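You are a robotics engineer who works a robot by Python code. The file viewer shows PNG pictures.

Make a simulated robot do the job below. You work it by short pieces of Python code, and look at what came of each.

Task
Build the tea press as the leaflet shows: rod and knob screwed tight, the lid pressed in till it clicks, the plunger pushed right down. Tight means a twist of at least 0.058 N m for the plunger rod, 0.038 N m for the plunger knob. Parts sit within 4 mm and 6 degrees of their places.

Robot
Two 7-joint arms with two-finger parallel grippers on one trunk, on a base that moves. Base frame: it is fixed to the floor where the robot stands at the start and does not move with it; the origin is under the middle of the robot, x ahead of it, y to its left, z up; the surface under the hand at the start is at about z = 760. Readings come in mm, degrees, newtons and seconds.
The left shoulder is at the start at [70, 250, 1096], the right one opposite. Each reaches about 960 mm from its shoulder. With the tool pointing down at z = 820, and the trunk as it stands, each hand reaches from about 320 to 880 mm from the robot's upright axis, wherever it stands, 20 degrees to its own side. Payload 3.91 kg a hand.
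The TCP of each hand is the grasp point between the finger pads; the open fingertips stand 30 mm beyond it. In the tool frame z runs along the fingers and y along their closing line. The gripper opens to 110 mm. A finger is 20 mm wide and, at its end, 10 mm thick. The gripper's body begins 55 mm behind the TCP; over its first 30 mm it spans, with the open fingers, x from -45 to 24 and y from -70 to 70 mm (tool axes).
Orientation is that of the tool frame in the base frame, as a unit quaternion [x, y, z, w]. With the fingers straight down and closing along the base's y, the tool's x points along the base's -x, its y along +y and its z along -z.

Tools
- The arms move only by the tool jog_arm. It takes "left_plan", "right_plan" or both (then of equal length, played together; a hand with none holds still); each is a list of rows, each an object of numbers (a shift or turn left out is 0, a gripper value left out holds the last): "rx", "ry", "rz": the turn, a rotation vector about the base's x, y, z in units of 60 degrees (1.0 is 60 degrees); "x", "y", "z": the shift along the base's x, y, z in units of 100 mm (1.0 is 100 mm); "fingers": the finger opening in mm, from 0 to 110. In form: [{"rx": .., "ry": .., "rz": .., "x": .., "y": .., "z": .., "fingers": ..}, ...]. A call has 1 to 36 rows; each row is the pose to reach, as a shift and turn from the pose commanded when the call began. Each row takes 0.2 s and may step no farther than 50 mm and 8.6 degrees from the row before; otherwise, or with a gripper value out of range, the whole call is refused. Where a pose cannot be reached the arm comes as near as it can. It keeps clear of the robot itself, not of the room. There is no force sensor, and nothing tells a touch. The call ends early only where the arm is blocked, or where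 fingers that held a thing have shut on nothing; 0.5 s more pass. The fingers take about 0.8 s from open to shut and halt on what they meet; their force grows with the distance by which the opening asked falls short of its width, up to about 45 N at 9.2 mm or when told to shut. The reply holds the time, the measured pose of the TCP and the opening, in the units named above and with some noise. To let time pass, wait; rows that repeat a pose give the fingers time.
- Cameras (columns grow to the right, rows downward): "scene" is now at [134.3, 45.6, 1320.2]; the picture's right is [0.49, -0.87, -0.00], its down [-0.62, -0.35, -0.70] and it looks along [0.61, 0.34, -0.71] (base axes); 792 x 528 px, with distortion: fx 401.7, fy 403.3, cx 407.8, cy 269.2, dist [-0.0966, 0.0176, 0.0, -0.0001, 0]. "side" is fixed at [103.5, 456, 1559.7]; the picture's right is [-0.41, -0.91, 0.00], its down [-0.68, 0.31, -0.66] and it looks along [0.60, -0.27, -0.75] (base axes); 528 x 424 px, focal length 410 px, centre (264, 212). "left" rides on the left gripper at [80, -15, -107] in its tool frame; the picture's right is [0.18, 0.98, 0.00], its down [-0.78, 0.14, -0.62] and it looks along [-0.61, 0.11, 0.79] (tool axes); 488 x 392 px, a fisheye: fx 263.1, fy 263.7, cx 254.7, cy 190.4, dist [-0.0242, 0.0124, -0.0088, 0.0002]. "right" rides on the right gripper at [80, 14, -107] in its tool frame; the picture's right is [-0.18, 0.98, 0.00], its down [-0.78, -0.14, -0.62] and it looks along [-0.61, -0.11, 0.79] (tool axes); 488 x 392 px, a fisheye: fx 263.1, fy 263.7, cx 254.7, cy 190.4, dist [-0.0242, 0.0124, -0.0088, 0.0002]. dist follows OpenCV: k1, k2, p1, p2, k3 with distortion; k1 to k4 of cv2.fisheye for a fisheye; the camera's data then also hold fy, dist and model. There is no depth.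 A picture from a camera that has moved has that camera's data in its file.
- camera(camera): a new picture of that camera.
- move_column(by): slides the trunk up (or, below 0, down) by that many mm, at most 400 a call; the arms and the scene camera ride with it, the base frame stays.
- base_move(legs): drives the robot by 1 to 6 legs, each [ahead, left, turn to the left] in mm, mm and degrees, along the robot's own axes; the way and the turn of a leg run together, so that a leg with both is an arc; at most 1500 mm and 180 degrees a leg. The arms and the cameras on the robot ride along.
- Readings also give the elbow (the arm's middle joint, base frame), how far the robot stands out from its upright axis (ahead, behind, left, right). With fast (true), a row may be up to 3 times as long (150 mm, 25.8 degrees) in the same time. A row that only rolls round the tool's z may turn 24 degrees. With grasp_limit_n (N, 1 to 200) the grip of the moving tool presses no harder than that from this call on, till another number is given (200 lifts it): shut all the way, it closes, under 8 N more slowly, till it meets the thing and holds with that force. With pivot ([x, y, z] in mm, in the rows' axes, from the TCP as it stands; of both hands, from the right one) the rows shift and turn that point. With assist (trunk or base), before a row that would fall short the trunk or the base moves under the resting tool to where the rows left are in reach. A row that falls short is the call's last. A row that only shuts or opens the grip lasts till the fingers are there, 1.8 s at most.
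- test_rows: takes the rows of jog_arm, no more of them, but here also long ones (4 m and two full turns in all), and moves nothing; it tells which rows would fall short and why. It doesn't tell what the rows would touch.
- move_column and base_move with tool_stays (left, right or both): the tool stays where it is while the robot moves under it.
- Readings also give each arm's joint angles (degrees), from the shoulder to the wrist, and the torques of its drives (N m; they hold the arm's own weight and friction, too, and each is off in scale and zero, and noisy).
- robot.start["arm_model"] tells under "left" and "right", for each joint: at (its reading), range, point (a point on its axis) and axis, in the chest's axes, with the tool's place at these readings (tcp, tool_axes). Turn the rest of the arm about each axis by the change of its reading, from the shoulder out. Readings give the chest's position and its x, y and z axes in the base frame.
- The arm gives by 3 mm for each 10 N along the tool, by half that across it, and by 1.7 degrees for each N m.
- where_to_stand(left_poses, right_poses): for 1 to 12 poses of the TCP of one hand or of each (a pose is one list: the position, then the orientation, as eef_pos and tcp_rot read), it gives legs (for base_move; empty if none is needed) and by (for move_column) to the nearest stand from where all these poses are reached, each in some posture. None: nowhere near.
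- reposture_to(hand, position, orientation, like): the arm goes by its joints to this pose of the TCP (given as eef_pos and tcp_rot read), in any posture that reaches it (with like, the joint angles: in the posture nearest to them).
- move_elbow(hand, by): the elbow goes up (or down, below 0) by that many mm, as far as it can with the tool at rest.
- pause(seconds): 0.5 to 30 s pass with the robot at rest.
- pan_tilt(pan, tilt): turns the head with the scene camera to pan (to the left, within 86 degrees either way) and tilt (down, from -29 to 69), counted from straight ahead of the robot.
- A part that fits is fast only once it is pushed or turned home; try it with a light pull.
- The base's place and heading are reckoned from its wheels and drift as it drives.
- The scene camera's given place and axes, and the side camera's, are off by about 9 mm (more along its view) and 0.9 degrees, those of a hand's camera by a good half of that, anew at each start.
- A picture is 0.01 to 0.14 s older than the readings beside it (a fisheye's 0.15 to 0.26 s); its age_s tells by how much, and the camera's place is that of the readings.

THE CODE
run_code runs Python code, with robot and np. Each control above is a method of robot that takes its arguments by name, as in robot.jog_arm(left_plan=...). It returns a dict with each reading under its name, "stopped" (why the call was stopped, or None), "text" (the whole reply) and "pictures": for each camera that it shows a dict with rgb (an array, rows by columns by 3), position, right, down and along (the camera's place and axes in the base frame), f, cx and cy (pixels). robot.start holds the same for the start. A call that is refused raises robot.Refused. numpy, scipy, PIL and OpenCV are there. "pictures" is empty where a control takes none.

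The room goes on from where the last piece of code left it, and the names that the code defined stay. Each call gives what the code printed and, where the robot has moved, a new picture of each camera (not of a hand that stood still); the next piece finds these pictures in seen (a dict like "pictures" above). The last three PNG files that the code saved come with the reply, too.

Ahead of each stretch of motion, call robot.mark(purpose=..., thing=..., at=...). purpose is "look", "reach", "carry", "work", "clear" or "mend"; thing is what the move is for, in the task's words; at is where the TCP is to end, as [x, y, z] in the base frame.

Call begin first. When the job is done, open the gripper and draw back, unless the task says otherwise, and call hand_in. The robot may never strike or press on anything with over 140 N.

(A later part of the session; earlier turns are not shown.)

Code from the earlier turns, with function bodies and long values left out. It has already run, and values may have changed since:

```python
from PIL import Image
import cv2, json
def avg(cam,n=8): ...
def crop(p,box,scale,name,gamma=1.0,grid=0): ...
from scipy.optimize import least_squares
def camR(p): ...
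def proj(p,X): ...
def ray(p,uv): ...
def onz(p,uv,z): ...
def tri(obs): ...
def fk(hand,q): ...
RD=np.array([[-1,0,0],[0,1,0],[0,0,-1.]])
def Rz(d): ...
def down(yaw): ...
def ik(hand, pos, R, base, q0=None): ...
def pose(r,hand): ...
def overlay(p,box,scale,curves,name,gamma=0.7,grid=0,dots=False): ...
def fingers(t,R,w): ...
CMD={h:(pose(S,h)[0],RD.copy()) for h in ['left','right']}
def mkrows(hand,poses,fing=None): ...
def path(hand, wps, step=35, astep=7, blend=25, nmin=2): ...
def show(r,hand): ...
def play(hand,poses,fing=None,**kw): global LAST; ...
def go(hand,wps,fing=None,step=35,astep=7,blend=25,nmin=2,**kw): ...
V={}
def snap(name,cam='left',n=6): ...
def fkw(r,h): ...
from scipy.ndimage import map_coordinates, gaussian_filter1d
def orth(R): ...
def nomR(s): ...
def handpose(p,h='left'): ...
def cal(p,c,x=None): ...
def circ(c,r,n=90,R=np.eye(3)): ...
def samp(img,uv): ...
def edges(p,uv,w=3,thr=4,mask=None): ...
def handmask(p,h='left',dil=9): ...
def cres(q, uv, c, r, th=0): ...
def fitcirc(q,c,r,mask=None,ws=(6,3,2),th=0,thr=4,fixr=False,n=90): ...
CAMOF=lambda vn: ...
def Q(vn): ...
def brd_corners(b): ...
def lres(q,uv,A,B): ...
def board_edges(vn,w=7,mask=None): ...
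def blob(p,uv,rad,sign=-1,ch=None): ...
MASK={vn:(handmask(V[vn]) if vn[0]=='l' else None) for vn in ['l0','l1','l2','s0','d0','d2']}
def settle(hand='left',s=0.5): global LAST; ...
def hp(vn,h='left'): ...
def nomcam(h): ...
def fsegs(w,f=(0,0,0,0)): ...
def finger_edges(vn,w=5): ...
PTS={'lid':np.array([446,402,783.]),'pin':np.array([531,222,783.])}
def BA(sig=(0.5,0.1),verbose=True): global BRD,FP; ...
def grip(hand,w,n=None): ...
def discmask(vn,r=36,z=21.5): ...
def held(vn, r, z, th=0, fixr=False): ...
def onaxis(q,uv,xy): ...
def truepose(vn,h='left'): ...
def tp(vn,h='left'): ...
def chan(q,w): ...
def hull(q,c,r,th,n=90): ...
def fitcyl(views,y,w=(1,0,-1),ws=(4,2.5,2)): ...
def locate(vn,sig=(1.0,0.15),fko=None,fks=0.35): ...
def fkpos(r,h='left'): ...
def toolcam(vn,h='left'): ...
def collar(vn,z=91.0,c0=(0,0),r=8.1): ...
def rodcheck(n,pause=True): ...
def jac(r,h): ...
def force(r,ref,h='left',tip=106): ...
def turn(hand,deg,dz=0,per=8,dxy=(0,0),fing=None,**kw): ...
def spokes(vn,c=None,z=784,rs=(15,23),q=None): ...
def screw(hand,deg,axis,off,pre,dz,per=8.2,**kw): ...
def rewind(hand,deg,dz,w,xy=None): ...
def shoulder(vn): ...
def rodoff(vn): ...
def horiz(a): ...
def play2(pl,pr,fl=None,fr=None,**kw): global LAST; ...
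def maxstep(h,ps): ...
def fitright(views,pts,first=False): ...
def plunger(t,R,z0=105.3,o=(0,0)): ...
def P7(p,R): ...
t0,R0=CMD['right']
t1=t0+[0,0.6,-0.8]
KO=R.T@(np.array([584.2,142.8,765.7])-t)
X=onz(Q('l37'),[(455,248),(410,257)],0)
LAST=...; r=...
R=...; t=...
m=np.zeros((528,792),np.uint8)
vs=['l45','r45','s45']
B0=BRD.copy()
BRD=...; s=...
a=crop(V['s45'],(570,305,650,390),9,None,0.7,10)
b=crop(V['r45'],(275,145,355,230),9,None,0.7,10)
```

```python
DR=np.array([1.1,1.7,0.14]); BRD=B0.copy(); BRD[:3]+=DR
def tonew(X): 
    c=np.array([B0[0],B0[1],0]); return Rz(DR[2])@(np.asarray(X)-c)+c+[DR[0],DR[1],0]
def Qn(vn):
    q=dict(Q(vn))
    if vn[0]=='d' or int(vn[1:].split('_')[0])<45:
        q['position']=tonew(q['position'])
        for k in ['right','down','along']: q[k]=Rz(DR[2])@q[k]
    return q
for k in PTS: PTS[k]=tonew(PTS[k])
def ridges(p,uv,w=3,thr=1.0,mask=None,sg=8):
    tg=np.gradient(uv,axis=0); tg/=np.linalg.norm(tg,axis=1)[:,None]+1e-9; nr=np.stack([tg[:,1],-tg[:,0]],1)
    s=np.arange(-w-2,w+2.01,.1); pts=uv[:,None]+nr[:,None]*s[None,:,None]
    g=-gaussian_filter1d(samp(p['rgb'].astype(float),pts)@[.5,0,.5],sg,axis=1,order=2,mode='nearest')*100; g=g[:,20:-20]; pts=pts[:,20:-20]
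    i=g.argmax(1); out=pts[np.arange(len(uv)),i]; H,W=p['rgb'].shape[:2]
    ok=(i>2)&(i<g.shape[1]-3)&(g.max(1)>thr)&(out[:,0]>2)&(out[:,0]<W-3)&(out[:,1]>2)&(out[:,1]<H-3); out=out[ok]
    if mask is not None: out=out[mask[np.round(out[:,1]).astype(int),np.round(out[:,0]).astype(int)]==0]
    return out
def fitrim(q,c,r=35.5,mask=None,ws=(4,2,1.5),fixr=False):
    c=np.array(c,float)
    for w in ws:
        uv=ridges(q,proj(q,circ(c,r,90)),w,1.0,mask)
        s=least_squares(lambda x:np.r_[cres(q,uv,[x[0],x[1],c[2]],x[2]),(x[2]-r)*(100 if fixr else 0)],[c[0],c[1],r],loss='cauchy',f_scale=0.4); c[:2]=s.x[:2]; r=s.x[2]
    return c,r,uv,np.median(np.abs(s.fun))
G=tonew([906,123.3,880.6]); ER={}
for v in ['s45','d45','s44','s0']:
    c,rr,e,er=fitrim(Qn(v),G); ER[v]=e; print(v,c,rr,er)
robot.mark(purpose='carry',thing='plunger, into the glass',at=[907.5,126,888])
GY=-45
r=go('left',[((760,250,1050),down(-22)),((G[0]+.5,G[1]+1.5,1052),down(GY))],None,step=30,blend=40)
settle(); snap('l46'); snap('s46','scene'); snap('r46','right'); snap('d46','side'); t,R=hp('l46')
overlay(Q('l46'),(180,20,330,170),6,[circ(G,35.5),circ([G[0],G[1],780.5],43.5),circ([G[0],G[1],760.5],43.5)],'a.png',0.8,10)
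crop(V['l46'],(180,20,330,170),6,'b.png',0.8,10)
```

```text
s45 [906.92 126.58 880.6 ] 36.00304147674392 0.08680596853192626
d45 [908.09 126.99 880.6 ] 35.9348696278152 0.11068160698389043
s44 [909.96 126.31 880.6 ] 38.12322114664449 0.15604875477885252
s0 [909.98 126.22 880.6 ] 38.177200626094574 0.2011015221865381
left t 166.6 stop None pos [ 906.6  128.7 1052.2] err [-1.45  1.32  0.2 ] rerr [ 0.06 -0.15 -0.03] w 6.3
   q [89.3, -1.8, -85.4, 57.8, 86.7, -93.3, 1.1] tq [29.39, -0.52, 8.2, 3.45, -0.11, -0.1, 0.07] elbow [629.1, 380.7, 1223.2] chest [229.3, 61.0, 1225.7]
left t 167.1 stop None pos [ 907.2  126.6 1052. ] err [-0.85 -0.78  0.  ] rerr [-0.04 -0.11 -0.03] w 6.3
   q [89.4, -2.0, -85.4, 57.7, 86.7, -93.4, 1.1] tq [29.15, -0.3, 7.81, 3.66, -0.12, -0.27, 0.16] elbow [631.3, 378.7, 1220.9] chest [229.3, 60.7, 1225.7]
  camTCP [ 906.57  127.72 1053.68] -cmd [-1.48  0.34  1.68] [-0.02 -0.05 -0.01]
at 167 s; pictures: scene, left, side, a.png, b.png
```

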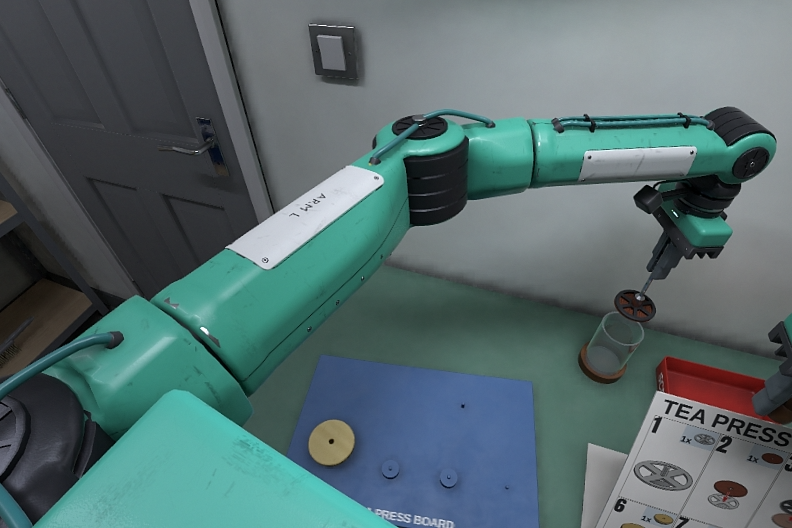

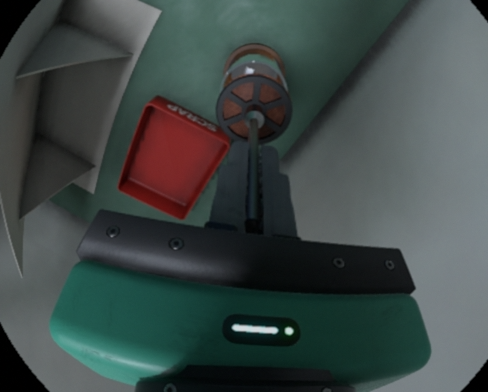

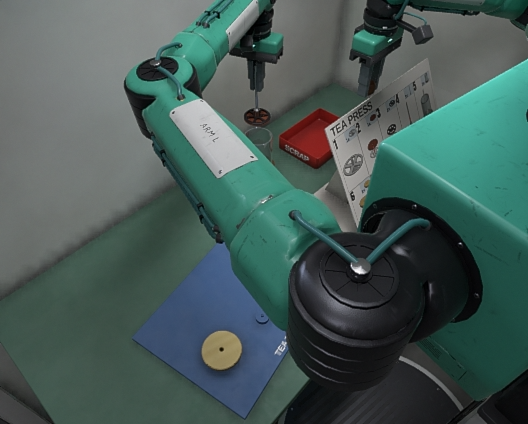

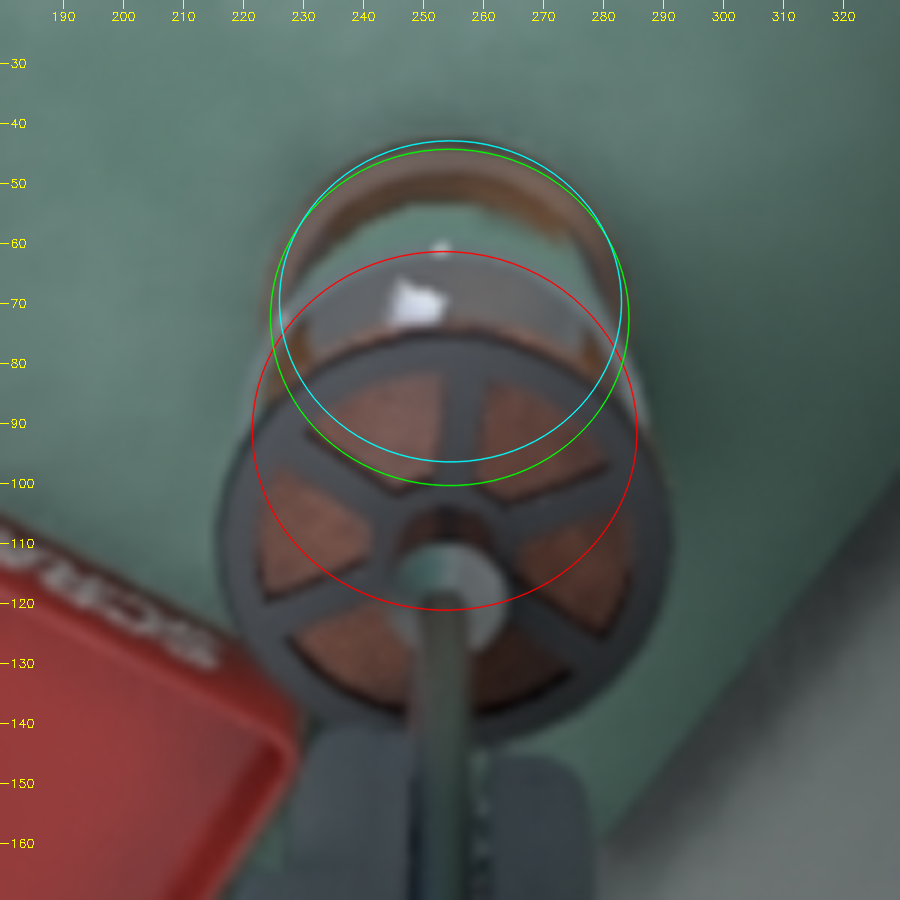

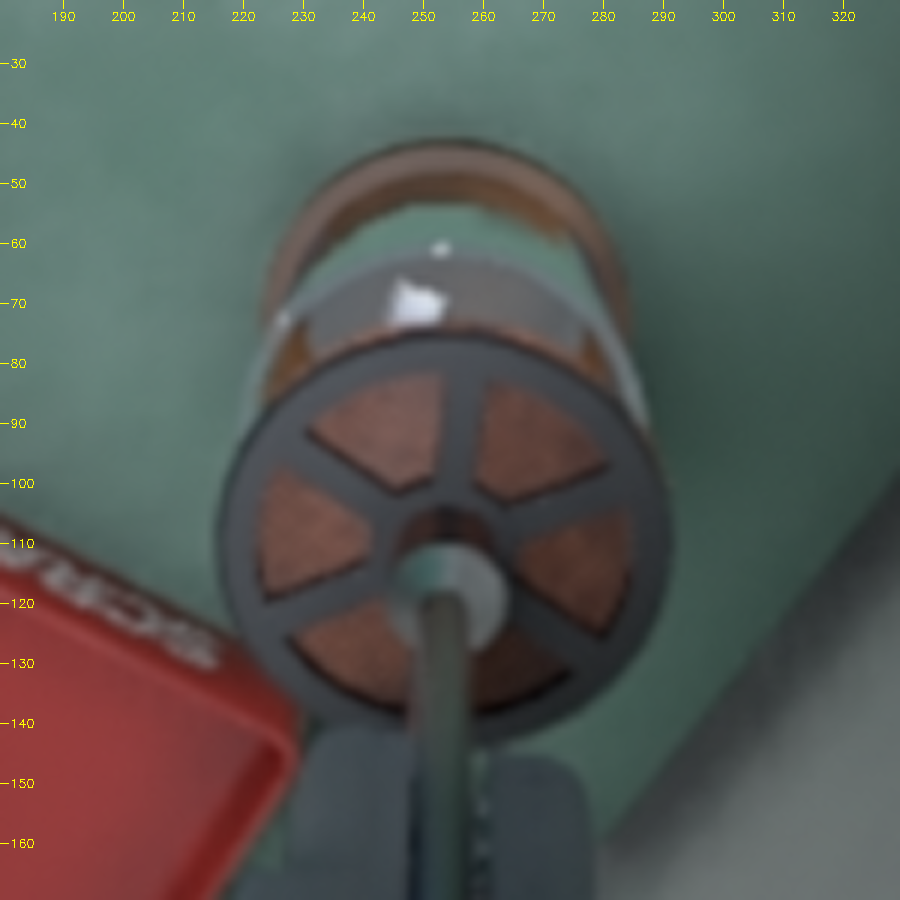

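```python
def glasscheck(n,z0=105.5):
    l='l%d'%n; MASK[l]=handmask(V[l]); m=MASK[l].copy(); q=toolcam(l)
    c,rr,e,er=fitcirc(q,[0,0,-z0],33.4,m,ws=(3,2,2),th=4.5); off=RD@c; print('disc in tool',off,rr,er)
    cv2.fillConvexPoly(m,cv2.convexHull(np.round(proj(q,circ(c-[0,0,2],35.3))).astype(np.int32)),1)
    t,R=truepose(l); D=t+R@off; g,rr,e2,er=fitrim(Q(l),G,36,m,ws=(2.5,1.5),fixr=True); print('hand: disc',D,'rim',g,len(e2),er,'need',(g-D)[:2])
    ims=[overlay(Q(l),(204,50,304,150),7,[e,e2],None,0.8,dots=True)]
    for v,box in [('s%d'%n,(595,280,665,350)),('d%d'%n,(233,100,283,150))]:
        q=Qn(v); c,rr,e,er=fitcirc(q,D,33.4,None,ws=(3,2,1.5),th=5); print(v,'disc',c,rr,er,'need',(RIM[v[0]]-c)[:2])
        ims.append(overlay(q,box,700/(box[2]-box[0]),[e],None,0.7,dots=True))
    Image.fromarray(np.hstack(ims)).save('a.png')
RIM={'s':np.array([906.92,126.58,880.6]),'d':np.array([908.09,126.99,880.6])}
glasscheck(46)
```

```text
disc in tool [  0.6   -0.39 105.5 ] 33.30558452179037 0.2270920677709314
hand: disc [905.96 127.83 948.17] rim [907.59 125.33 880.6 ] 38 0.07824260661259386 need [ 1.62 -2.51]
s46 disc [904.45 128.95 948.17] 32.43521512865369 0.2551832517656017 need [ 2.47 -2.37]
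d46 disc [910.85 127.67 948.17] 26.63190664530466 0.23420217143249256 need [-2.76 -0.68]
at 167 s; pictures: none, as the robot has not moved
```

```python
t0,R0=CMD['left']
r=go('left',[(t0+[1.7,-1.8,-35],R0),(t0+[1.7,-1.8,-56],R0)],None,step=14,blend=8); REF=np.array(r['left_joint torques'])
settle(); REF=(REF+LAST['left_joint torques'])/2; snap('l47'); snap('s47','scene'); snap('d47','side'); hp('l47'); glasscheck(47)
```

```text
left t 169.3 stop None pos [909.3 126.6 995.6] err [-0.45  1.02 -0.4 ] rerr [ 0.04  0.11 -0.13] w 6.3
   q [84.8, -2.5, -86.8, 56.6, 83.6, -89.9, 0.6] tq [28.29, -1.06, 7.75, 4.12, -0.12, -0.26, 0.11] elbow [630.4, 374.7, 1188.4] chest [229.4, 60.8, 1225.7]
left t 169.8 stop None pos [909.3 126.5 995.5] err [-0.45  0.92 -0.5 ] rerr [ 0.04  0.11 -0.13] w 6.3
   q [84.8, -2.5, -86.8, 56.6, 83.6, -89.9, 0.6] tq [28.75, -1.96, 7.18, 3.7, -0.16, -0.28, 0.05] elbow [631.4, 377.3, 1193.0] chest [229.3, 60.7, 1225.7]
  camTCP [907.77 126.3  995.99] -cmd [-1.98  0.72 -0.01] [0.16 0.07 0.03]
disc in tool [  0.92  -0.51 105.5 ] 33.26400338928081 0.2245849575369263
hand: disc [906.62 126.88 890.49] rim [907.23 125.11 880.6 ] 22 0.1658857083536568 need [ 0.6  -1.77]
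s47 disc [907.06 127.98 890.49] 32.15304350130734 0.16284516597037463 need [-0.14 -1.4 ]
d47 disc [907.06 127.76 890.49] 32.09301922336827 0.21087800615033392 need [ 1.03 -0.77]
at 170 s; pictures: scene, left, side
```

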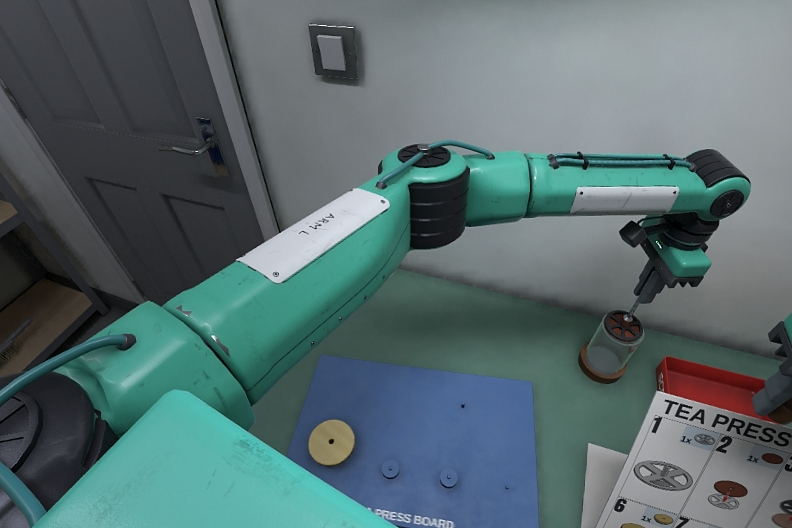

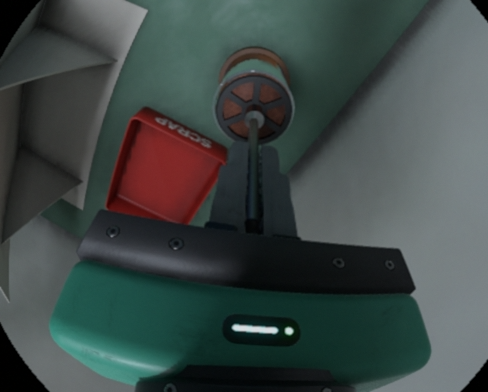

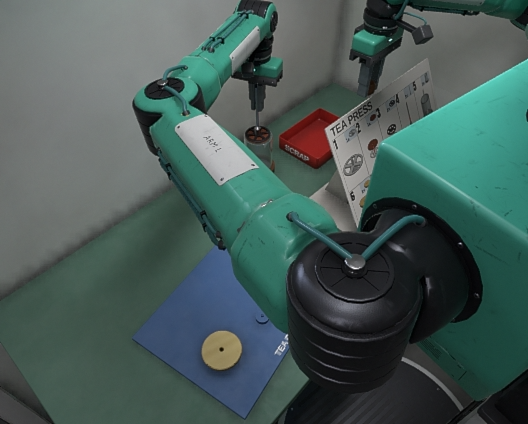

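```python
t0,R0=CMD['left']
r=play('left',[(t0+[0.4,-1.2,dz],R0) for dz in (-0.5,-2,-4.5,-7,-9.5,-12)]); F=force(r,REF); print(F)
if F[2]<4:
    t0,R0=CMD['left']; r=play('left',[(t0+[0,0,dz],R0) for dz in (-4,-10,-16,-20)]); F=force(r,REF); print(F)
settle(); print(force(LAST,REF)); snap('l48'); snap('s48','scene'); snap('d48','side'); hp('l48')
Image.fromarray(np.hstack([crop(V['l48'],(194,40,314,160),6,None,0.8),crop(V['s48'],(570,295,660,385),8,None,0.7)])).save('a.png')
```

```text
left t 171.3 stop None pos [907.3 124.8 984.1] err [-2.85  0.42  0.1 ] rerr [ 0.    0.   -0.13] w 6.3
   q [83.8, -2.6, -87.0, 56.4, 82.9, -89.0, 0.5] tq [28.59, -1.23, 7.32, 3.96, -0.17, -0.37, 0.16] elbow [632.0, 375.9, 1182.5] chest [229.4, 60.6, 1225.7]
[ 0.17 -0.33 -0.04]
left t 172.5 stop None pos [906.4 128.  963.9] err [-3.75  3.62 -0.1 ] rerr [-0.11  0.04  0.08] w 6.3
   q [82.2, -2.4, -87.5, 56.2, 81.9, -87.8, 0.3] tq [29.13, -0.84, 7.2, 3.77, -0.14, -0.48, 0.05] elbow [627.5, 376.6, 1172.4] chest [229.4, 60.7, 1225.7]
[ 0.44 -0.63 -0.55]
left t 173.0 stop None pos [906.5 128.  964.2] err [-3.65  3.62  0.2 ] rerr [-0.04 -0.11  0.08] w 6.3
   q [82.2, -2.4, -87.5, 56.2, 81.9, -87.8, 0.3] tq [28.62, -2.69, 7.63, 3.94, -0.16, -0.46, 0.07] elbow [627.5, 376.6, 1172.4] chest [229.4, 60.6, 1225.7]
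[ 0.52 -0.23 -0.75]
  camTCP [906.63 126.92 964.  ] -cmd [-3.52  2.54 -0.  ] [-0.09 -0.02  0.03]
at 173 s; pictures: scene, left, side, a.png
```

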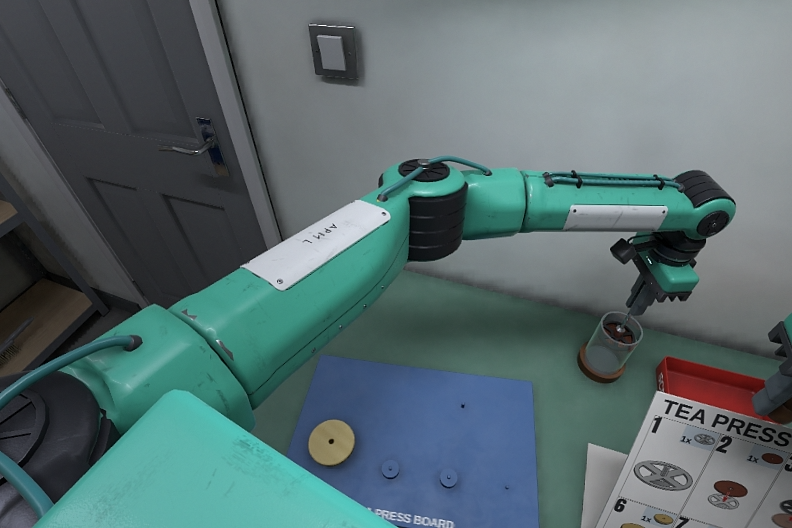

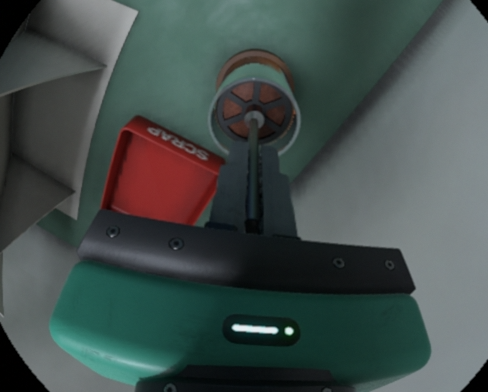

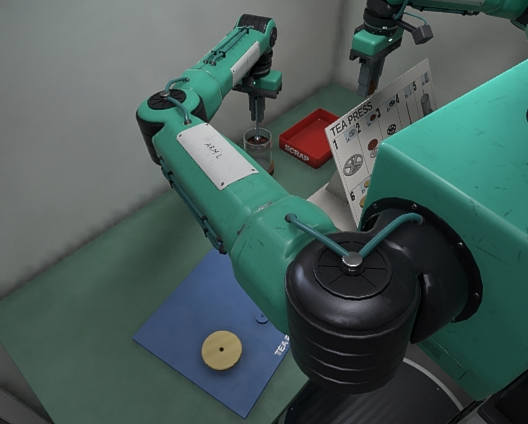

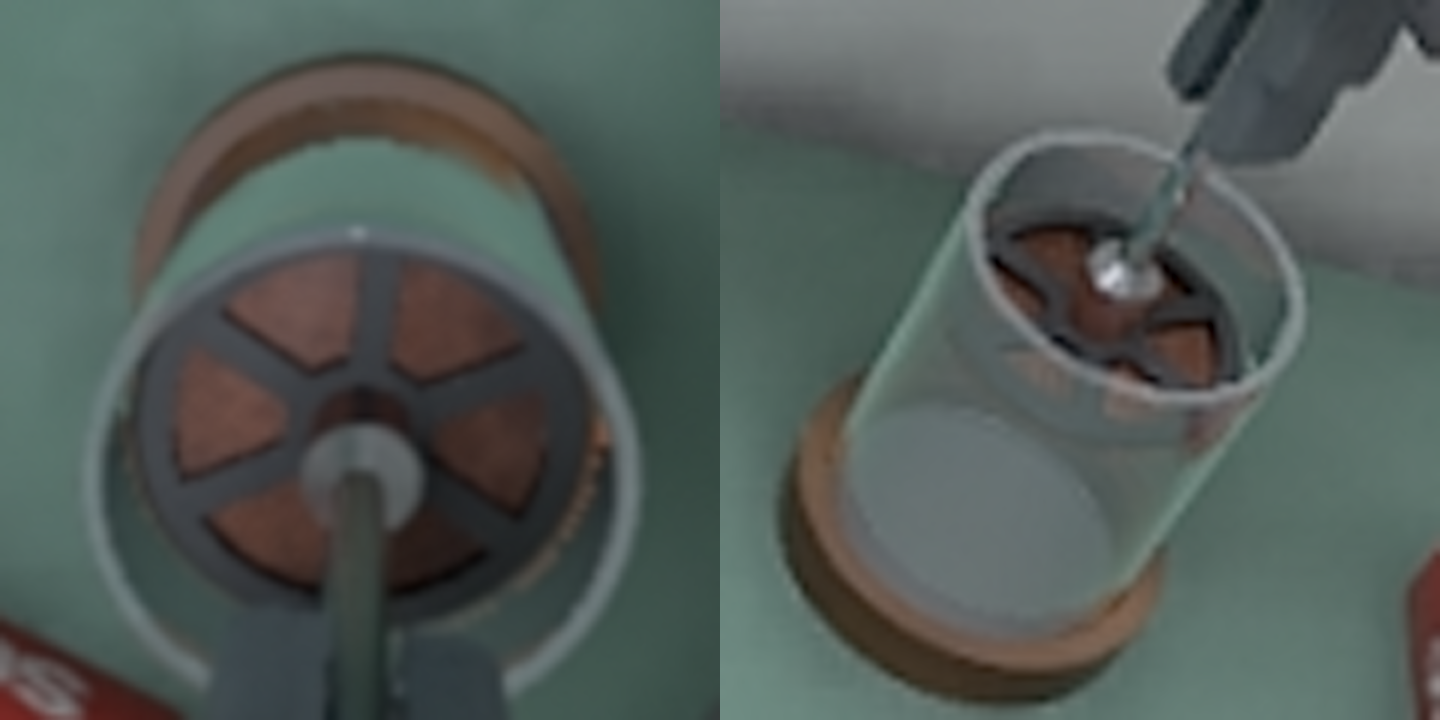

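```python
robot.mark(purpose='work',thing='plunger, pushed right down',at=[908,125,887])
def campos(h='left'): return handpose(robot.camera(camera=h)['pictures'][h],h)[0]
def here(r,h='left'): return (campos(h)+r[h+'_eef_pos'])/2
want=np.array([908.3,124.9])
t0,R0=CMD['left']; r=go('left',[(t0+[1.0,-1.5,-12],R0),(t0+[1.0,-1.5,-45],R0)],None,step=10,blend=5); F=force(r,REF); p=here(r); print(F,p)
if np.linalg.norm(F)<5:
    t0,R0=CMD['left']; c=np.clip(0.6*(want-p[:2]),-1.5,1.5)
    r=go('left',[(t0+[c[0],c[1],893-p[2]],R0)],None,step=8); F=force(r,REF); p=here(r); print(F,p)
    for i in range(4):
        if F[2]>3.5: break
        t0,R0=CMD['left']; r=play('left',[(t0+[0,0,-1.5],R0),(t0+[0,0,-3],R0)]); F=force(r,REF); p=here(r); print(F,p)
settle(); print(force(LAST,REF)); snap('l49'); snap('s49','scene'); snap('d49','side'); snap('r49','right'); hp('l49')
Image.fromarray(np.hstack([crop(V['l49'],(174,60,334,220),4.5,None,0.8),crop(V['s49'],(570,295,660,385),8,None,0.7)])).save('a.png')
MASK['l49']=handmask(V['l49']); g,rr,e,er=fitrim(Q('l49'),G,36,MASK['l49'],ws=(6,3,2)); t,R=truepose('l49'); print(g,rr,er,R.T@(g-t))
```

```text
left t 174.4 stop None pos [910.7 125.4 919.6] err [-0.45  2.52  0.6 ] rerr [0.19 0.17 0.08] w 6.3
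   q [78.7, -4.0, -88.5, 52.6, 79.5, -84.9, -1.4] tq [28.35, -2.53, 7.17, 4.07, -0.14, -0.15, 0.14] elbow [624.6, 365.3, 1149.2] chest [229.4, 60.6, 1225.7]
[-0.22  0.44  0.64] [910.47 125.59 920.32]
left t 175.7 stop None pos [907.3 125.4 895.1] err [-2.55  2.94  3.42] rerr [ 0.27 -0.24 -0.13] w 6.3
   q [76.7, -4.4, -89.1, 51.7, 77.9, -83.1, -1.6] tq [22.72, -2.84, 4.83, 5.14, 0.21, -0.24, 0.13] elbow [619.0, 362.2, 1136.1] chest [228.4, 60.3, 1225.5]
[0.9  1.25 8.68] [908.44 125.07 894.93]
left t 176.2 stop None pos [907.4 125.3 895. ] err [-2.45  2.84  3.32] rerr [ 0.27 -0.24 -0.13] w 6.3
   q [76.7, -4.4, -89.1, 51.7, 77.9, -83.1, -1.6] tq [23.24, -3.76, 4.91, 4.37, 0.34, -0.38, 0.06] elbow [619.0, 362.2, 1136.1] chest [228.5, 60.3, 1225.4]
[1.5  1.25 7.78]
  camTCP [909.55 124.62 894.8 ] -cmd [-0.3   2.15  3.12] [ 0.26 -0.26 -0.03]
[910.72 125.97 880.6 ] 36.323655181797506 0.2961454597106929 [ 0.13  1.7  14.21]
at 176 s; pictures: scene, left, side, a.png
```

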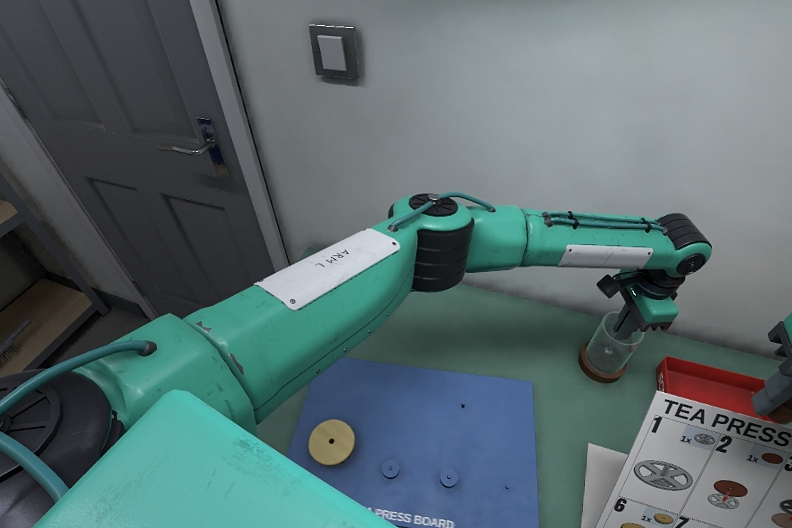

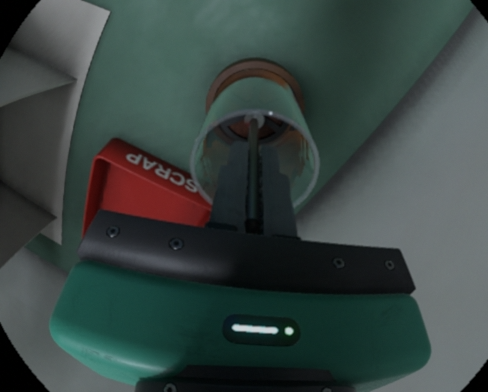

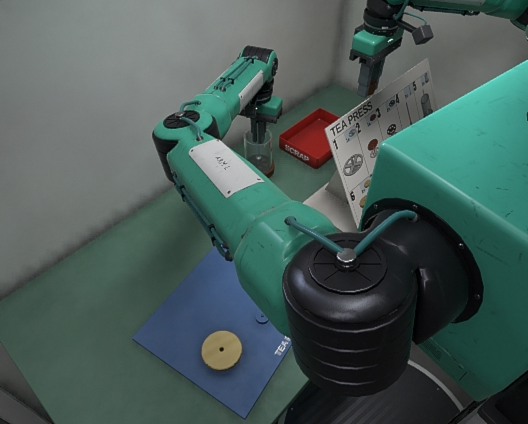

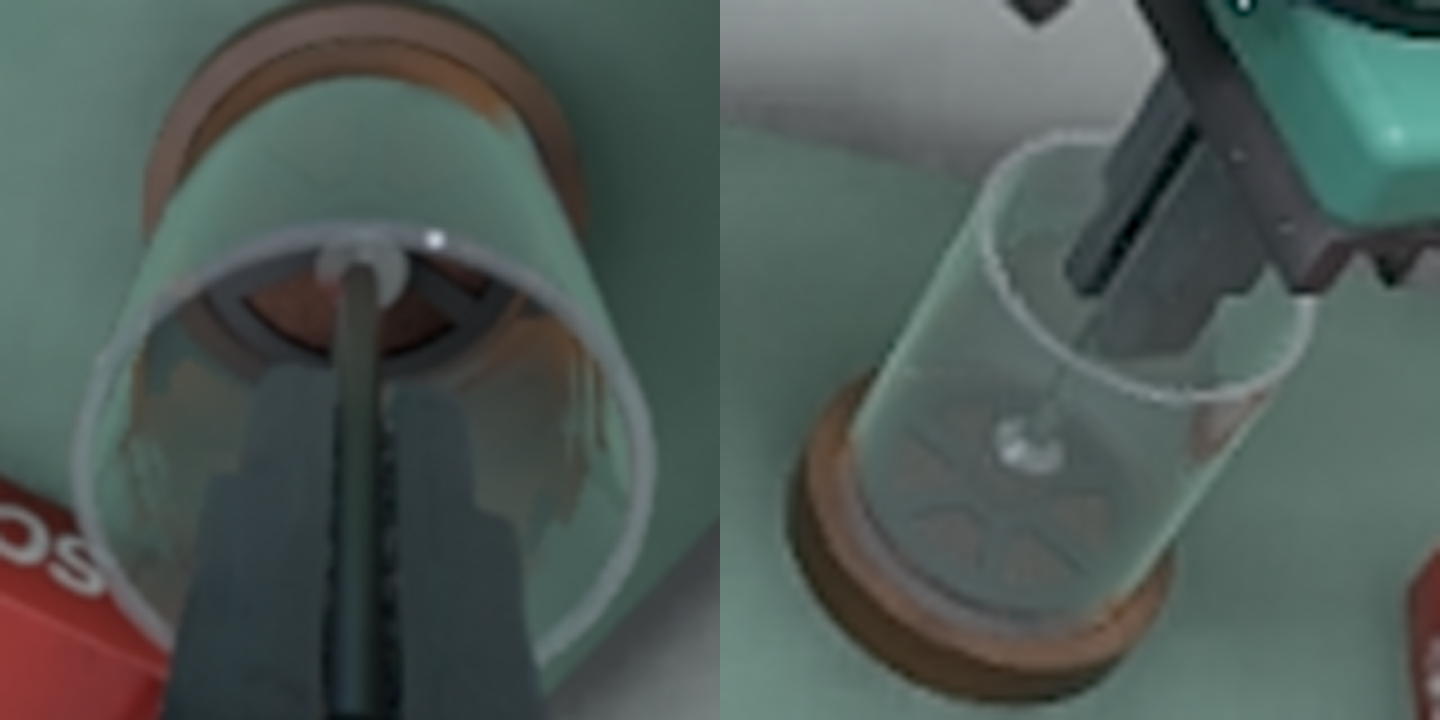

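```python
ims=[]
for v,box,sc,c in [('s45',(572,330,632,390),10,RIM['s']),('d45',(238,148,278,188),15,RIM['d']),('s44',(516,192,566,242),12,[908.5,126.2])]:
    ims.append(overlay(Qn(v),box,sc,[circ([c[0],c[1],z],35,40) for z in (764,772,780.5)],None,0.7,dots=True))
Image.fromarray(np.hstack(ims)).save('a.png')
for v,c in [('s45',RIM['s']),('d45',RIM['d']),('s44',[908.5,126.2])]:
    q=Qn(v); dd=np.array(c[:2])-q['position'][:2]; a0=np.arctan2(dd[1],dd[0]); a=a0+np.radians(np.linspace(-25,25,15))
    zs=np.arange(756,796,2.); print(v,np.array([samp(q['rgb'],proj(q,np.c_[c[0]+35*np.cos(a),c[1]+35*np.sin(a),z+0*a])).mean(0)[2] for z in zs]).round())
print(zs)
crop(V['r45'],(110,0,200,70),12,'b.png',0.8)
crop(V['s0'],(670,283,740,365),11,'c.png',0.7)
```

```text
s45 [83. 83. 83. 84. 84. 81. 79. 76. 67. 61. 62. 62. 62. 65. 68. 68. 67. 72. 78. 81.]
d45 [76. 76. 77. 77. 75. 73. 75. 77. 69. 59. 56. 57. 58. 60. 62. 65. 71. 77. 80. 80.]
s44 [88. 88. 89. 89. 83. 79. 88. 87. 69. 66. 67. 67. 72. 76. 78. 87. 96. 97. 96. 96.]
[756. 758. 760. 762. 764. 766. 768. 770. 772. 774. 776. 778. 780. 782. 784. 786. 788. 790. 792. 794.]
at 176 s; pictures: a.png, b.png, c.png
```

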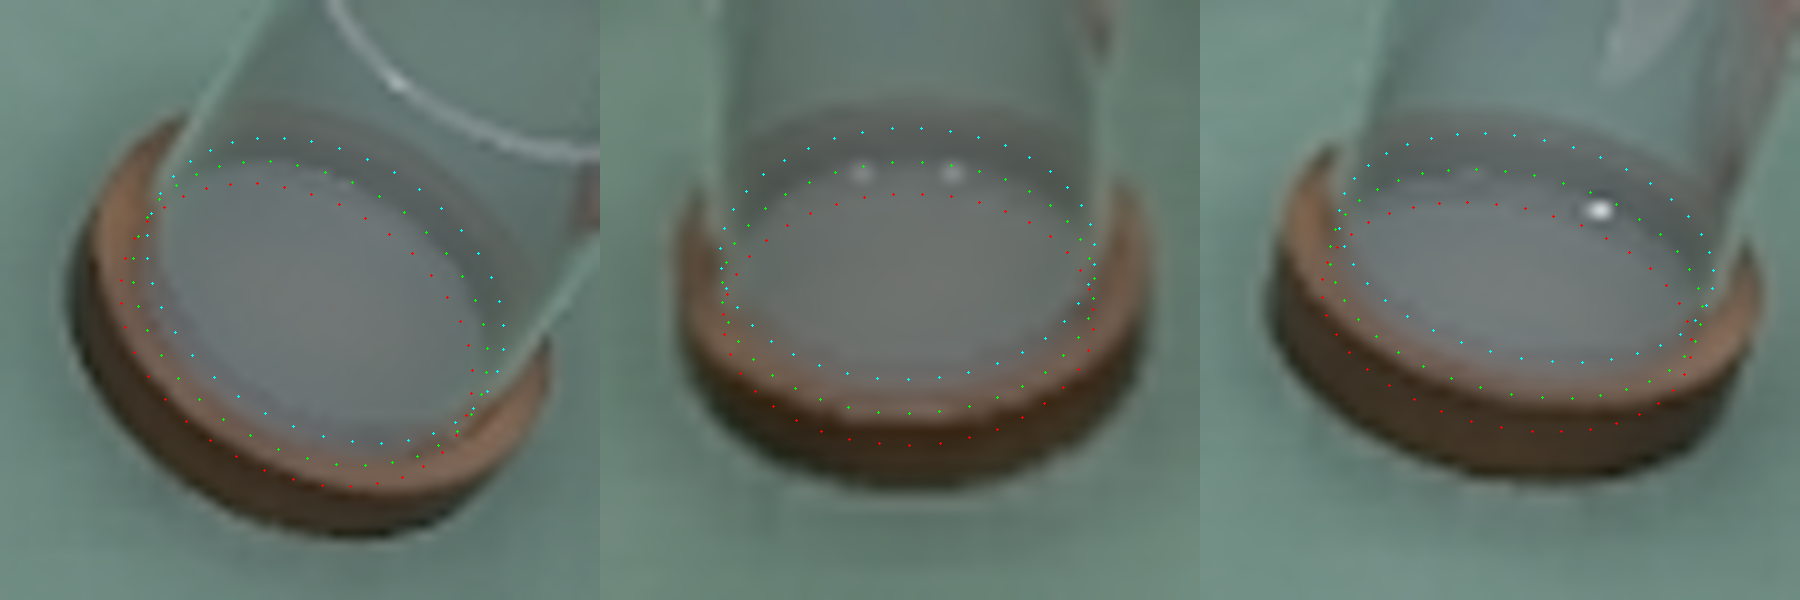

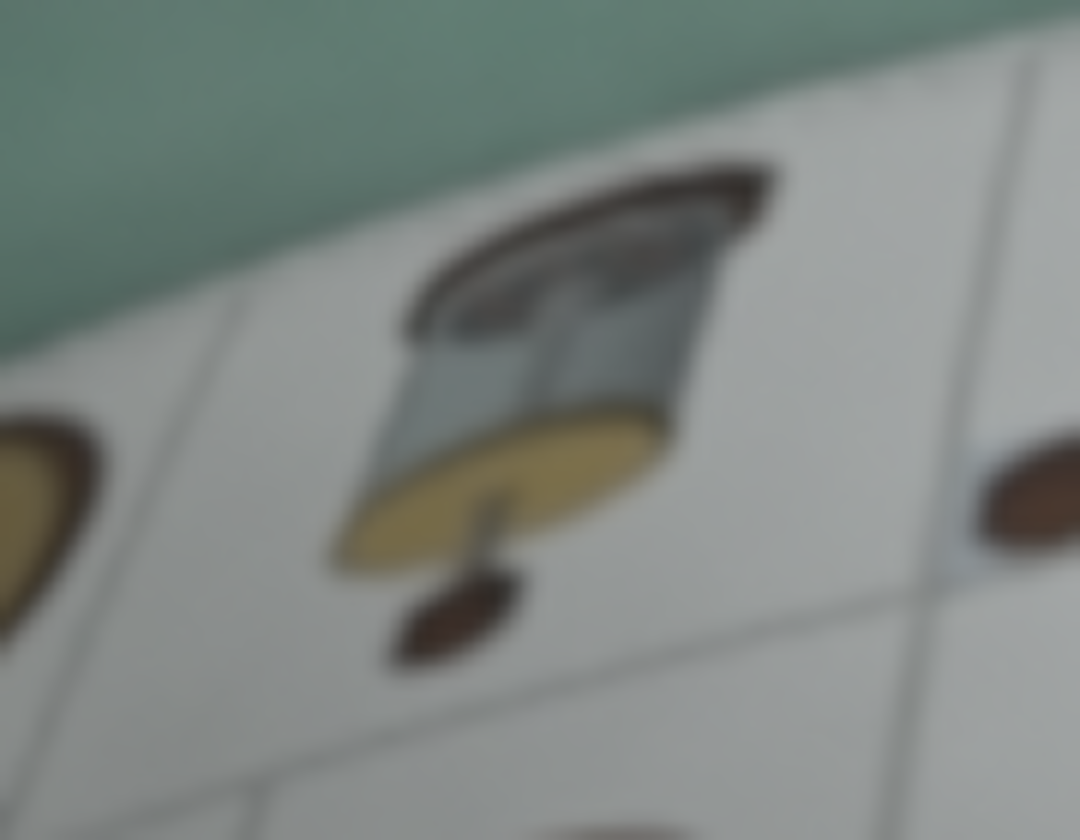

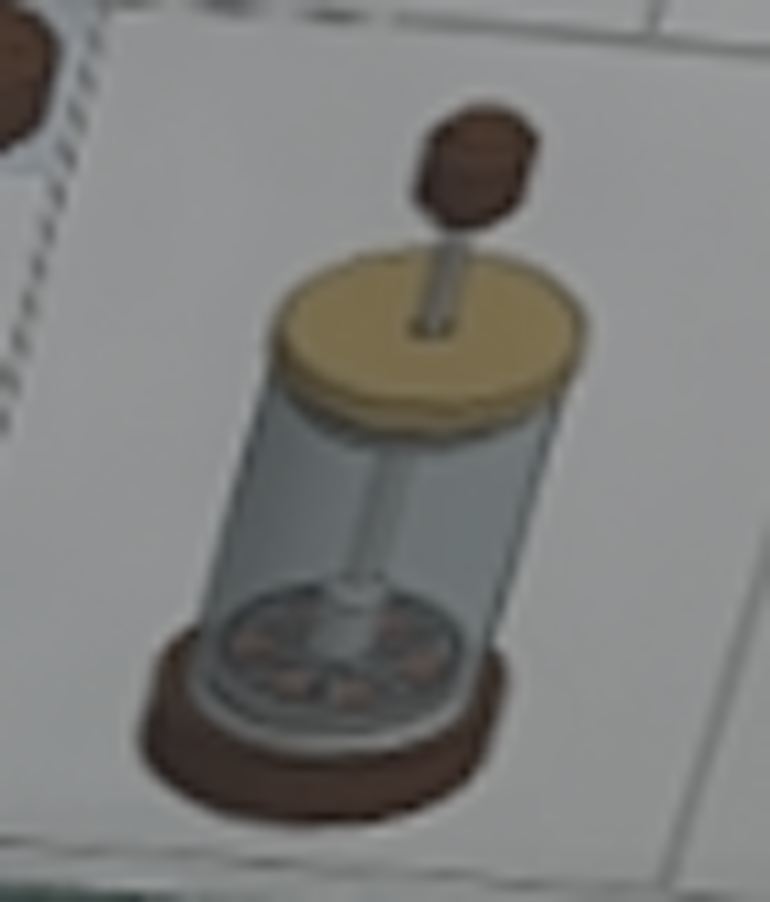

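```python
robot.mark(purpose='clear',thing='plunger rod',at=[909,125,985])
t0,R0=CMD['left']; t1=t0+[0.3,0.5,2.5]
r=play('left',[(t1,R0),(t1,R0)],[0,24])
if r['left_gripper_width']>20:
    r=go('left',[(t1+[0,0,88],R0)],None,step=24)
    settle(); snap('l50'); snap('s50','scene'); snap('d50','side'); snap('r50','right'); hp('l50')
    MASK['l50']=handmask(V['l50']); g,rr,e,er=fitrim(Q('l50'),G,36,MASK['l50'],ws=(5,3,2)); print(g,rr,er)
    for v in ['s50','d50','r50']:
        c,rr,e2,er=fitrim(Qn(v),[909.5,126,880.6] if v[0]!='r' else [909.5,122,880.6],36,handmask(V[v],'right') if v[0]=='r' else None); print(v,c,rr,er)
    Image.fromarray(np.hstack([crop(V['l50'],(194,50,314,170),6,None,0.8,10),crop(V['s50'],(595,290,655,350),12,None,0.7,10)])).save('a.png')
    Image.fromarray(np.hstack([crop(V['r50'],(285,170,345,230),12,None,0.8,10),crop(V['d50'],(238,108,278,148),18,None,0.7,10)])).save('b.png')
```

```text
left t 177.2 stop None pos [909.4 123.6 893.2] err [-0.75  0.64 -0.98] rerr [-0.02  0.26 -0.03] w 24.1
   q [76.6, -4.5, -89.0, 51.2, 78.2, -83.2, -2.1] tq [27.34, -2.91, 7.11, 4.87, -0.07, -0.28, 0.17] elbow [620.6, 360.4, 1132.8] chest [228.8, 61.5, 1226.4]
left t 178.7 stop None pos [908.1 125.3 981.5] err [-2.05  2.34 -0.68] rerr [-0.02  0.26 -0.03] w 24.1
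   q [83.2, -2.7, -86.0, 56.0, 81.9, -89.7, 0.2] tq [27.21, -1.87, 6.9, 3.78, -0.13, -0.23, 0.07] elbow [629.6, 373.7, 1179.7] chest [229.3, 61.4, 1224.6]
left t 179.2 stop None pos [908.  125.3 981.2] err [-2.15  2.34 -0.98] rerr [-0.06  0.15 -0.03] w 24.1
   q [83.2, -2.7, -86.0, 56.0, 81.9, -89.7, 0.2] tq [27.98, -2.32, 6.85, 3.71, -0.15, -0.18, 0.04] elbow [629.5, 372.8, 1179.8] chest [229.2, 61.5, 1224.6]
  camTCP [908.28 125.83 982.03] -cmd [-1.87  2.87 -0.15] [-0.01  0.16 -0.02]
[909.17 125.57 880.6 ] 35.775205135397634 0.1922787583510641
s50 [907.64 126.77 880.6 ] 35.982113623842324 0.08326169993511949
d50 [908.39 126.98 880.6 ] 35.79318737705609 0.10390075283715973
r50 [910.09 123.56 880.6 ] 36.153375070498214 0.10140205442921238
at 179 s; pictures: scene, left, side, a.png, b.png
```

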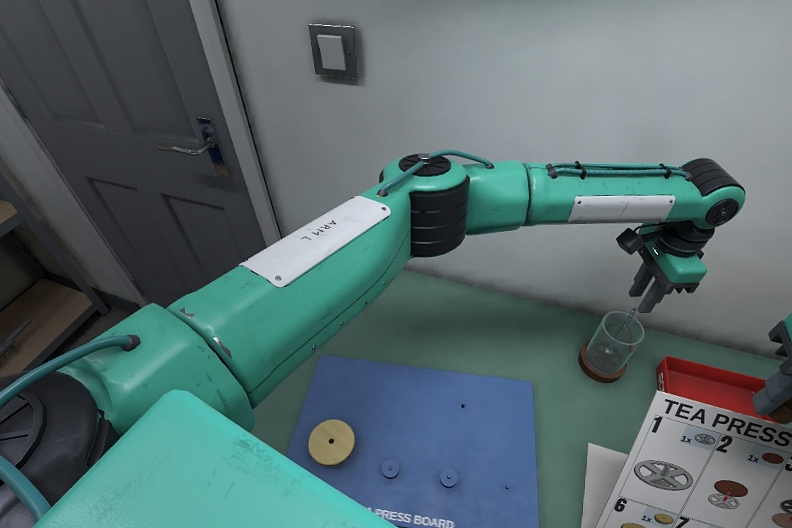

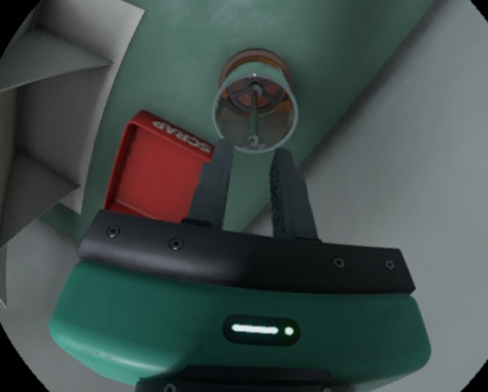

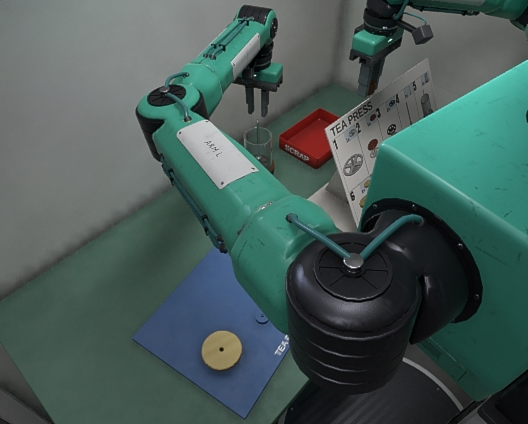

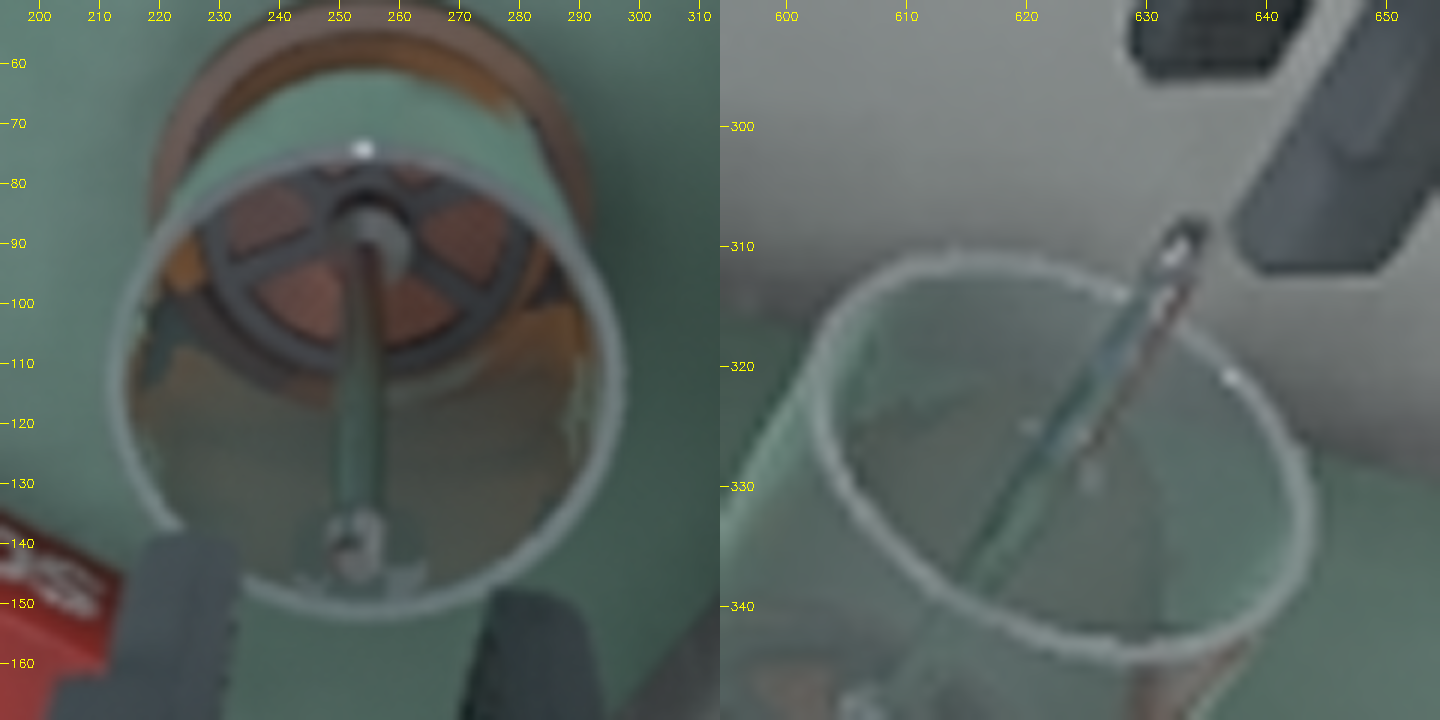

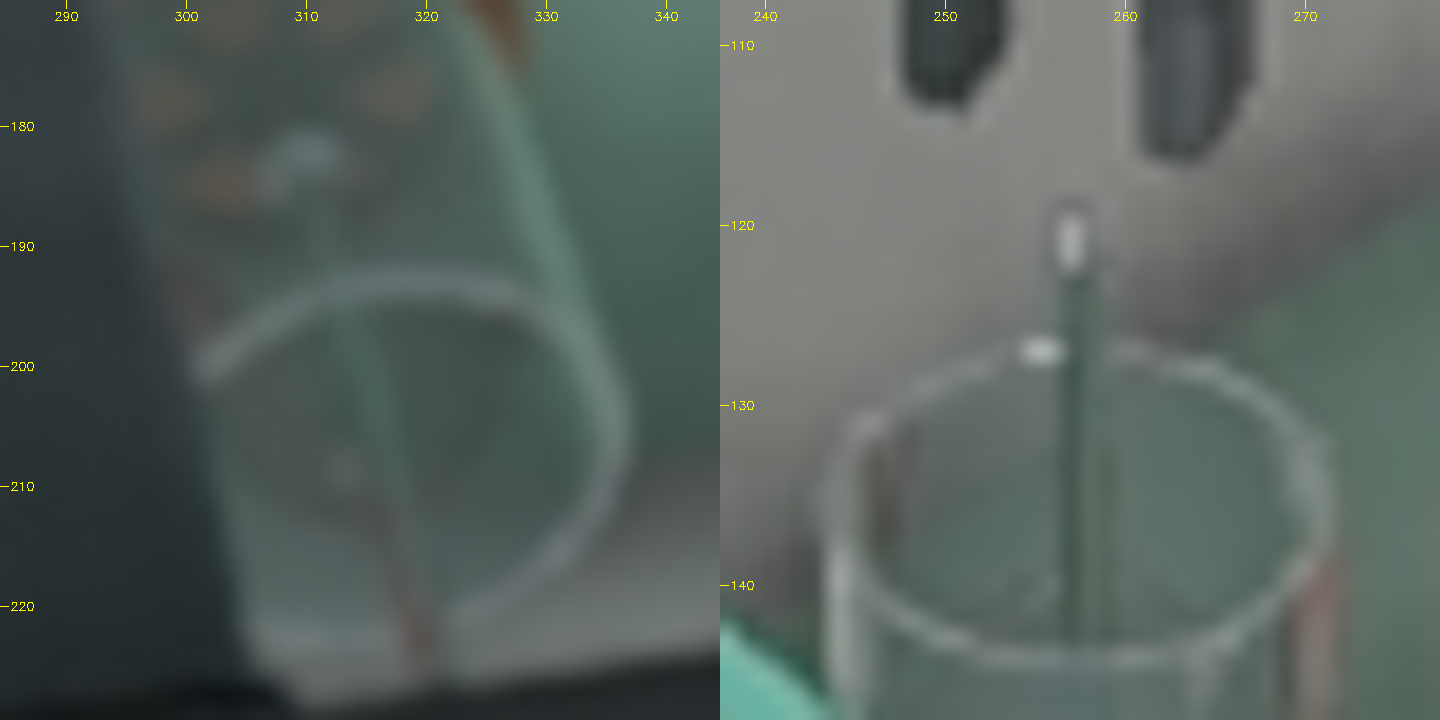

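```python
GL=np.array([908.6,125.8,880.6])
def shifted(vn,rimfit):
    q=Qn(vn); q['position']=q['position']+GL-np.array(rimfit); return q
TIP,res=tri([(shifted('l50',[909.17,125.57,880.6]),np.array((253,143.3))),(shifted('s50',[907.64,126.77,880.6]),np.array((633.5,308.8))),(shifted('d50',[908.39,126.98,880.6]),np.array((257,119.5)))]); print(TIP,res)
print('lid',PTS['lid'])
# wall: table's far edge and wall foot in the hand view
for uv in [(310,158),(360,98),(412,42)]:
    X=onz(Q('l50'),uv,760)[0]; print(X,X[:2]@[0.917,0.4])
LY=-30; L=PTS['lid']
ps=path('left',[((620,320,945),down(LY)),((L[0],L[1],850),down(LY)),((L[0],L[1],805),down(LY))],step=40,blend=22)
tx=robot.test_rows(left_plan=mkrows('left',ps,100))['text']; print(len(ps),maxstep('left',ps),tx)
if tx.startswith('every row'):
    robot.mark(purpose='reach',thing='lid',at=[float(L[0]),float(L[1]),805])
    r=play('left',ps,100); settle(); snap('l51'); snap('s51','scene'); snap('d51','side'); MASK['l51']=handmask(V['l51']); t,R=hp('l51')
    u=blob(V['l51'],proj(Q('l51'),L)[0],11); X=onz(Q('l51'),u,784.8)[0]; print(u,X,R.T@(X-t))
    overlay(Q('l51'),(140,70,380,250),5,[circ(X,39.3),circ(X-[0,0,8],39.3)],'a.png',0.7,20)
```

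```text
[908.72 126.01 931.5 ] [array([ 0.6, -0.7]), array([0.2, 0.2]), array([ 0. , -0.2])]
lid [445.36 404.25 784.82]
[1049.34  127.78  760.  ] 1013.3562806087181
[1002.7   234.52  760.  ] 1013.2891980863927
[964.38 343.13 760.  ] 1021.5914003823585
20 (np.float64(39.03382950792827), np.float64(1.6601024122042194)) every row is in reach
left t 184.4 stop None pos [443.3 406.8 802.1] err [-2.06  2.55 -2.9 ] rerr [0.2  0.3  0.09] w 99.9
   q [56.5, 68.8, -104.4, 136.6, 46.4, -70.2, 34.1] tq [8.03, 6.37, 4.51, 8.55, -0.12, -0.31, 0.08] elbow [280.7, 707.5, 1132.0] chest [227.1, 62.8, 1225.8]
left t 184.9 stop None pos [443.2 406.8 802.1] err [-2.16  2.55 -2.9 ] rerr [0.09 0.33 0.09] w 99.9
   q [56.5, 68.8, -104.4, 136.6, 46.4, -70.2, 34.1] tq [8.32, 6.53, 4.07, 9.09, -0.05, -0.26, 0.03] elbow [280.7, 707.5, 1132.0] chest [227.1, 62.8, 1225.8]
  camTCP [444.41 406.59 803.07] -cmd [-0.94  2.33 -1.93] [0.01 0.4  0.06]
[247.14 170.01] [445.36 403.22 784.8 ] [-2.61 -2.39 18.27]
at 185 s; pictures: scene, left, side, a.png
```

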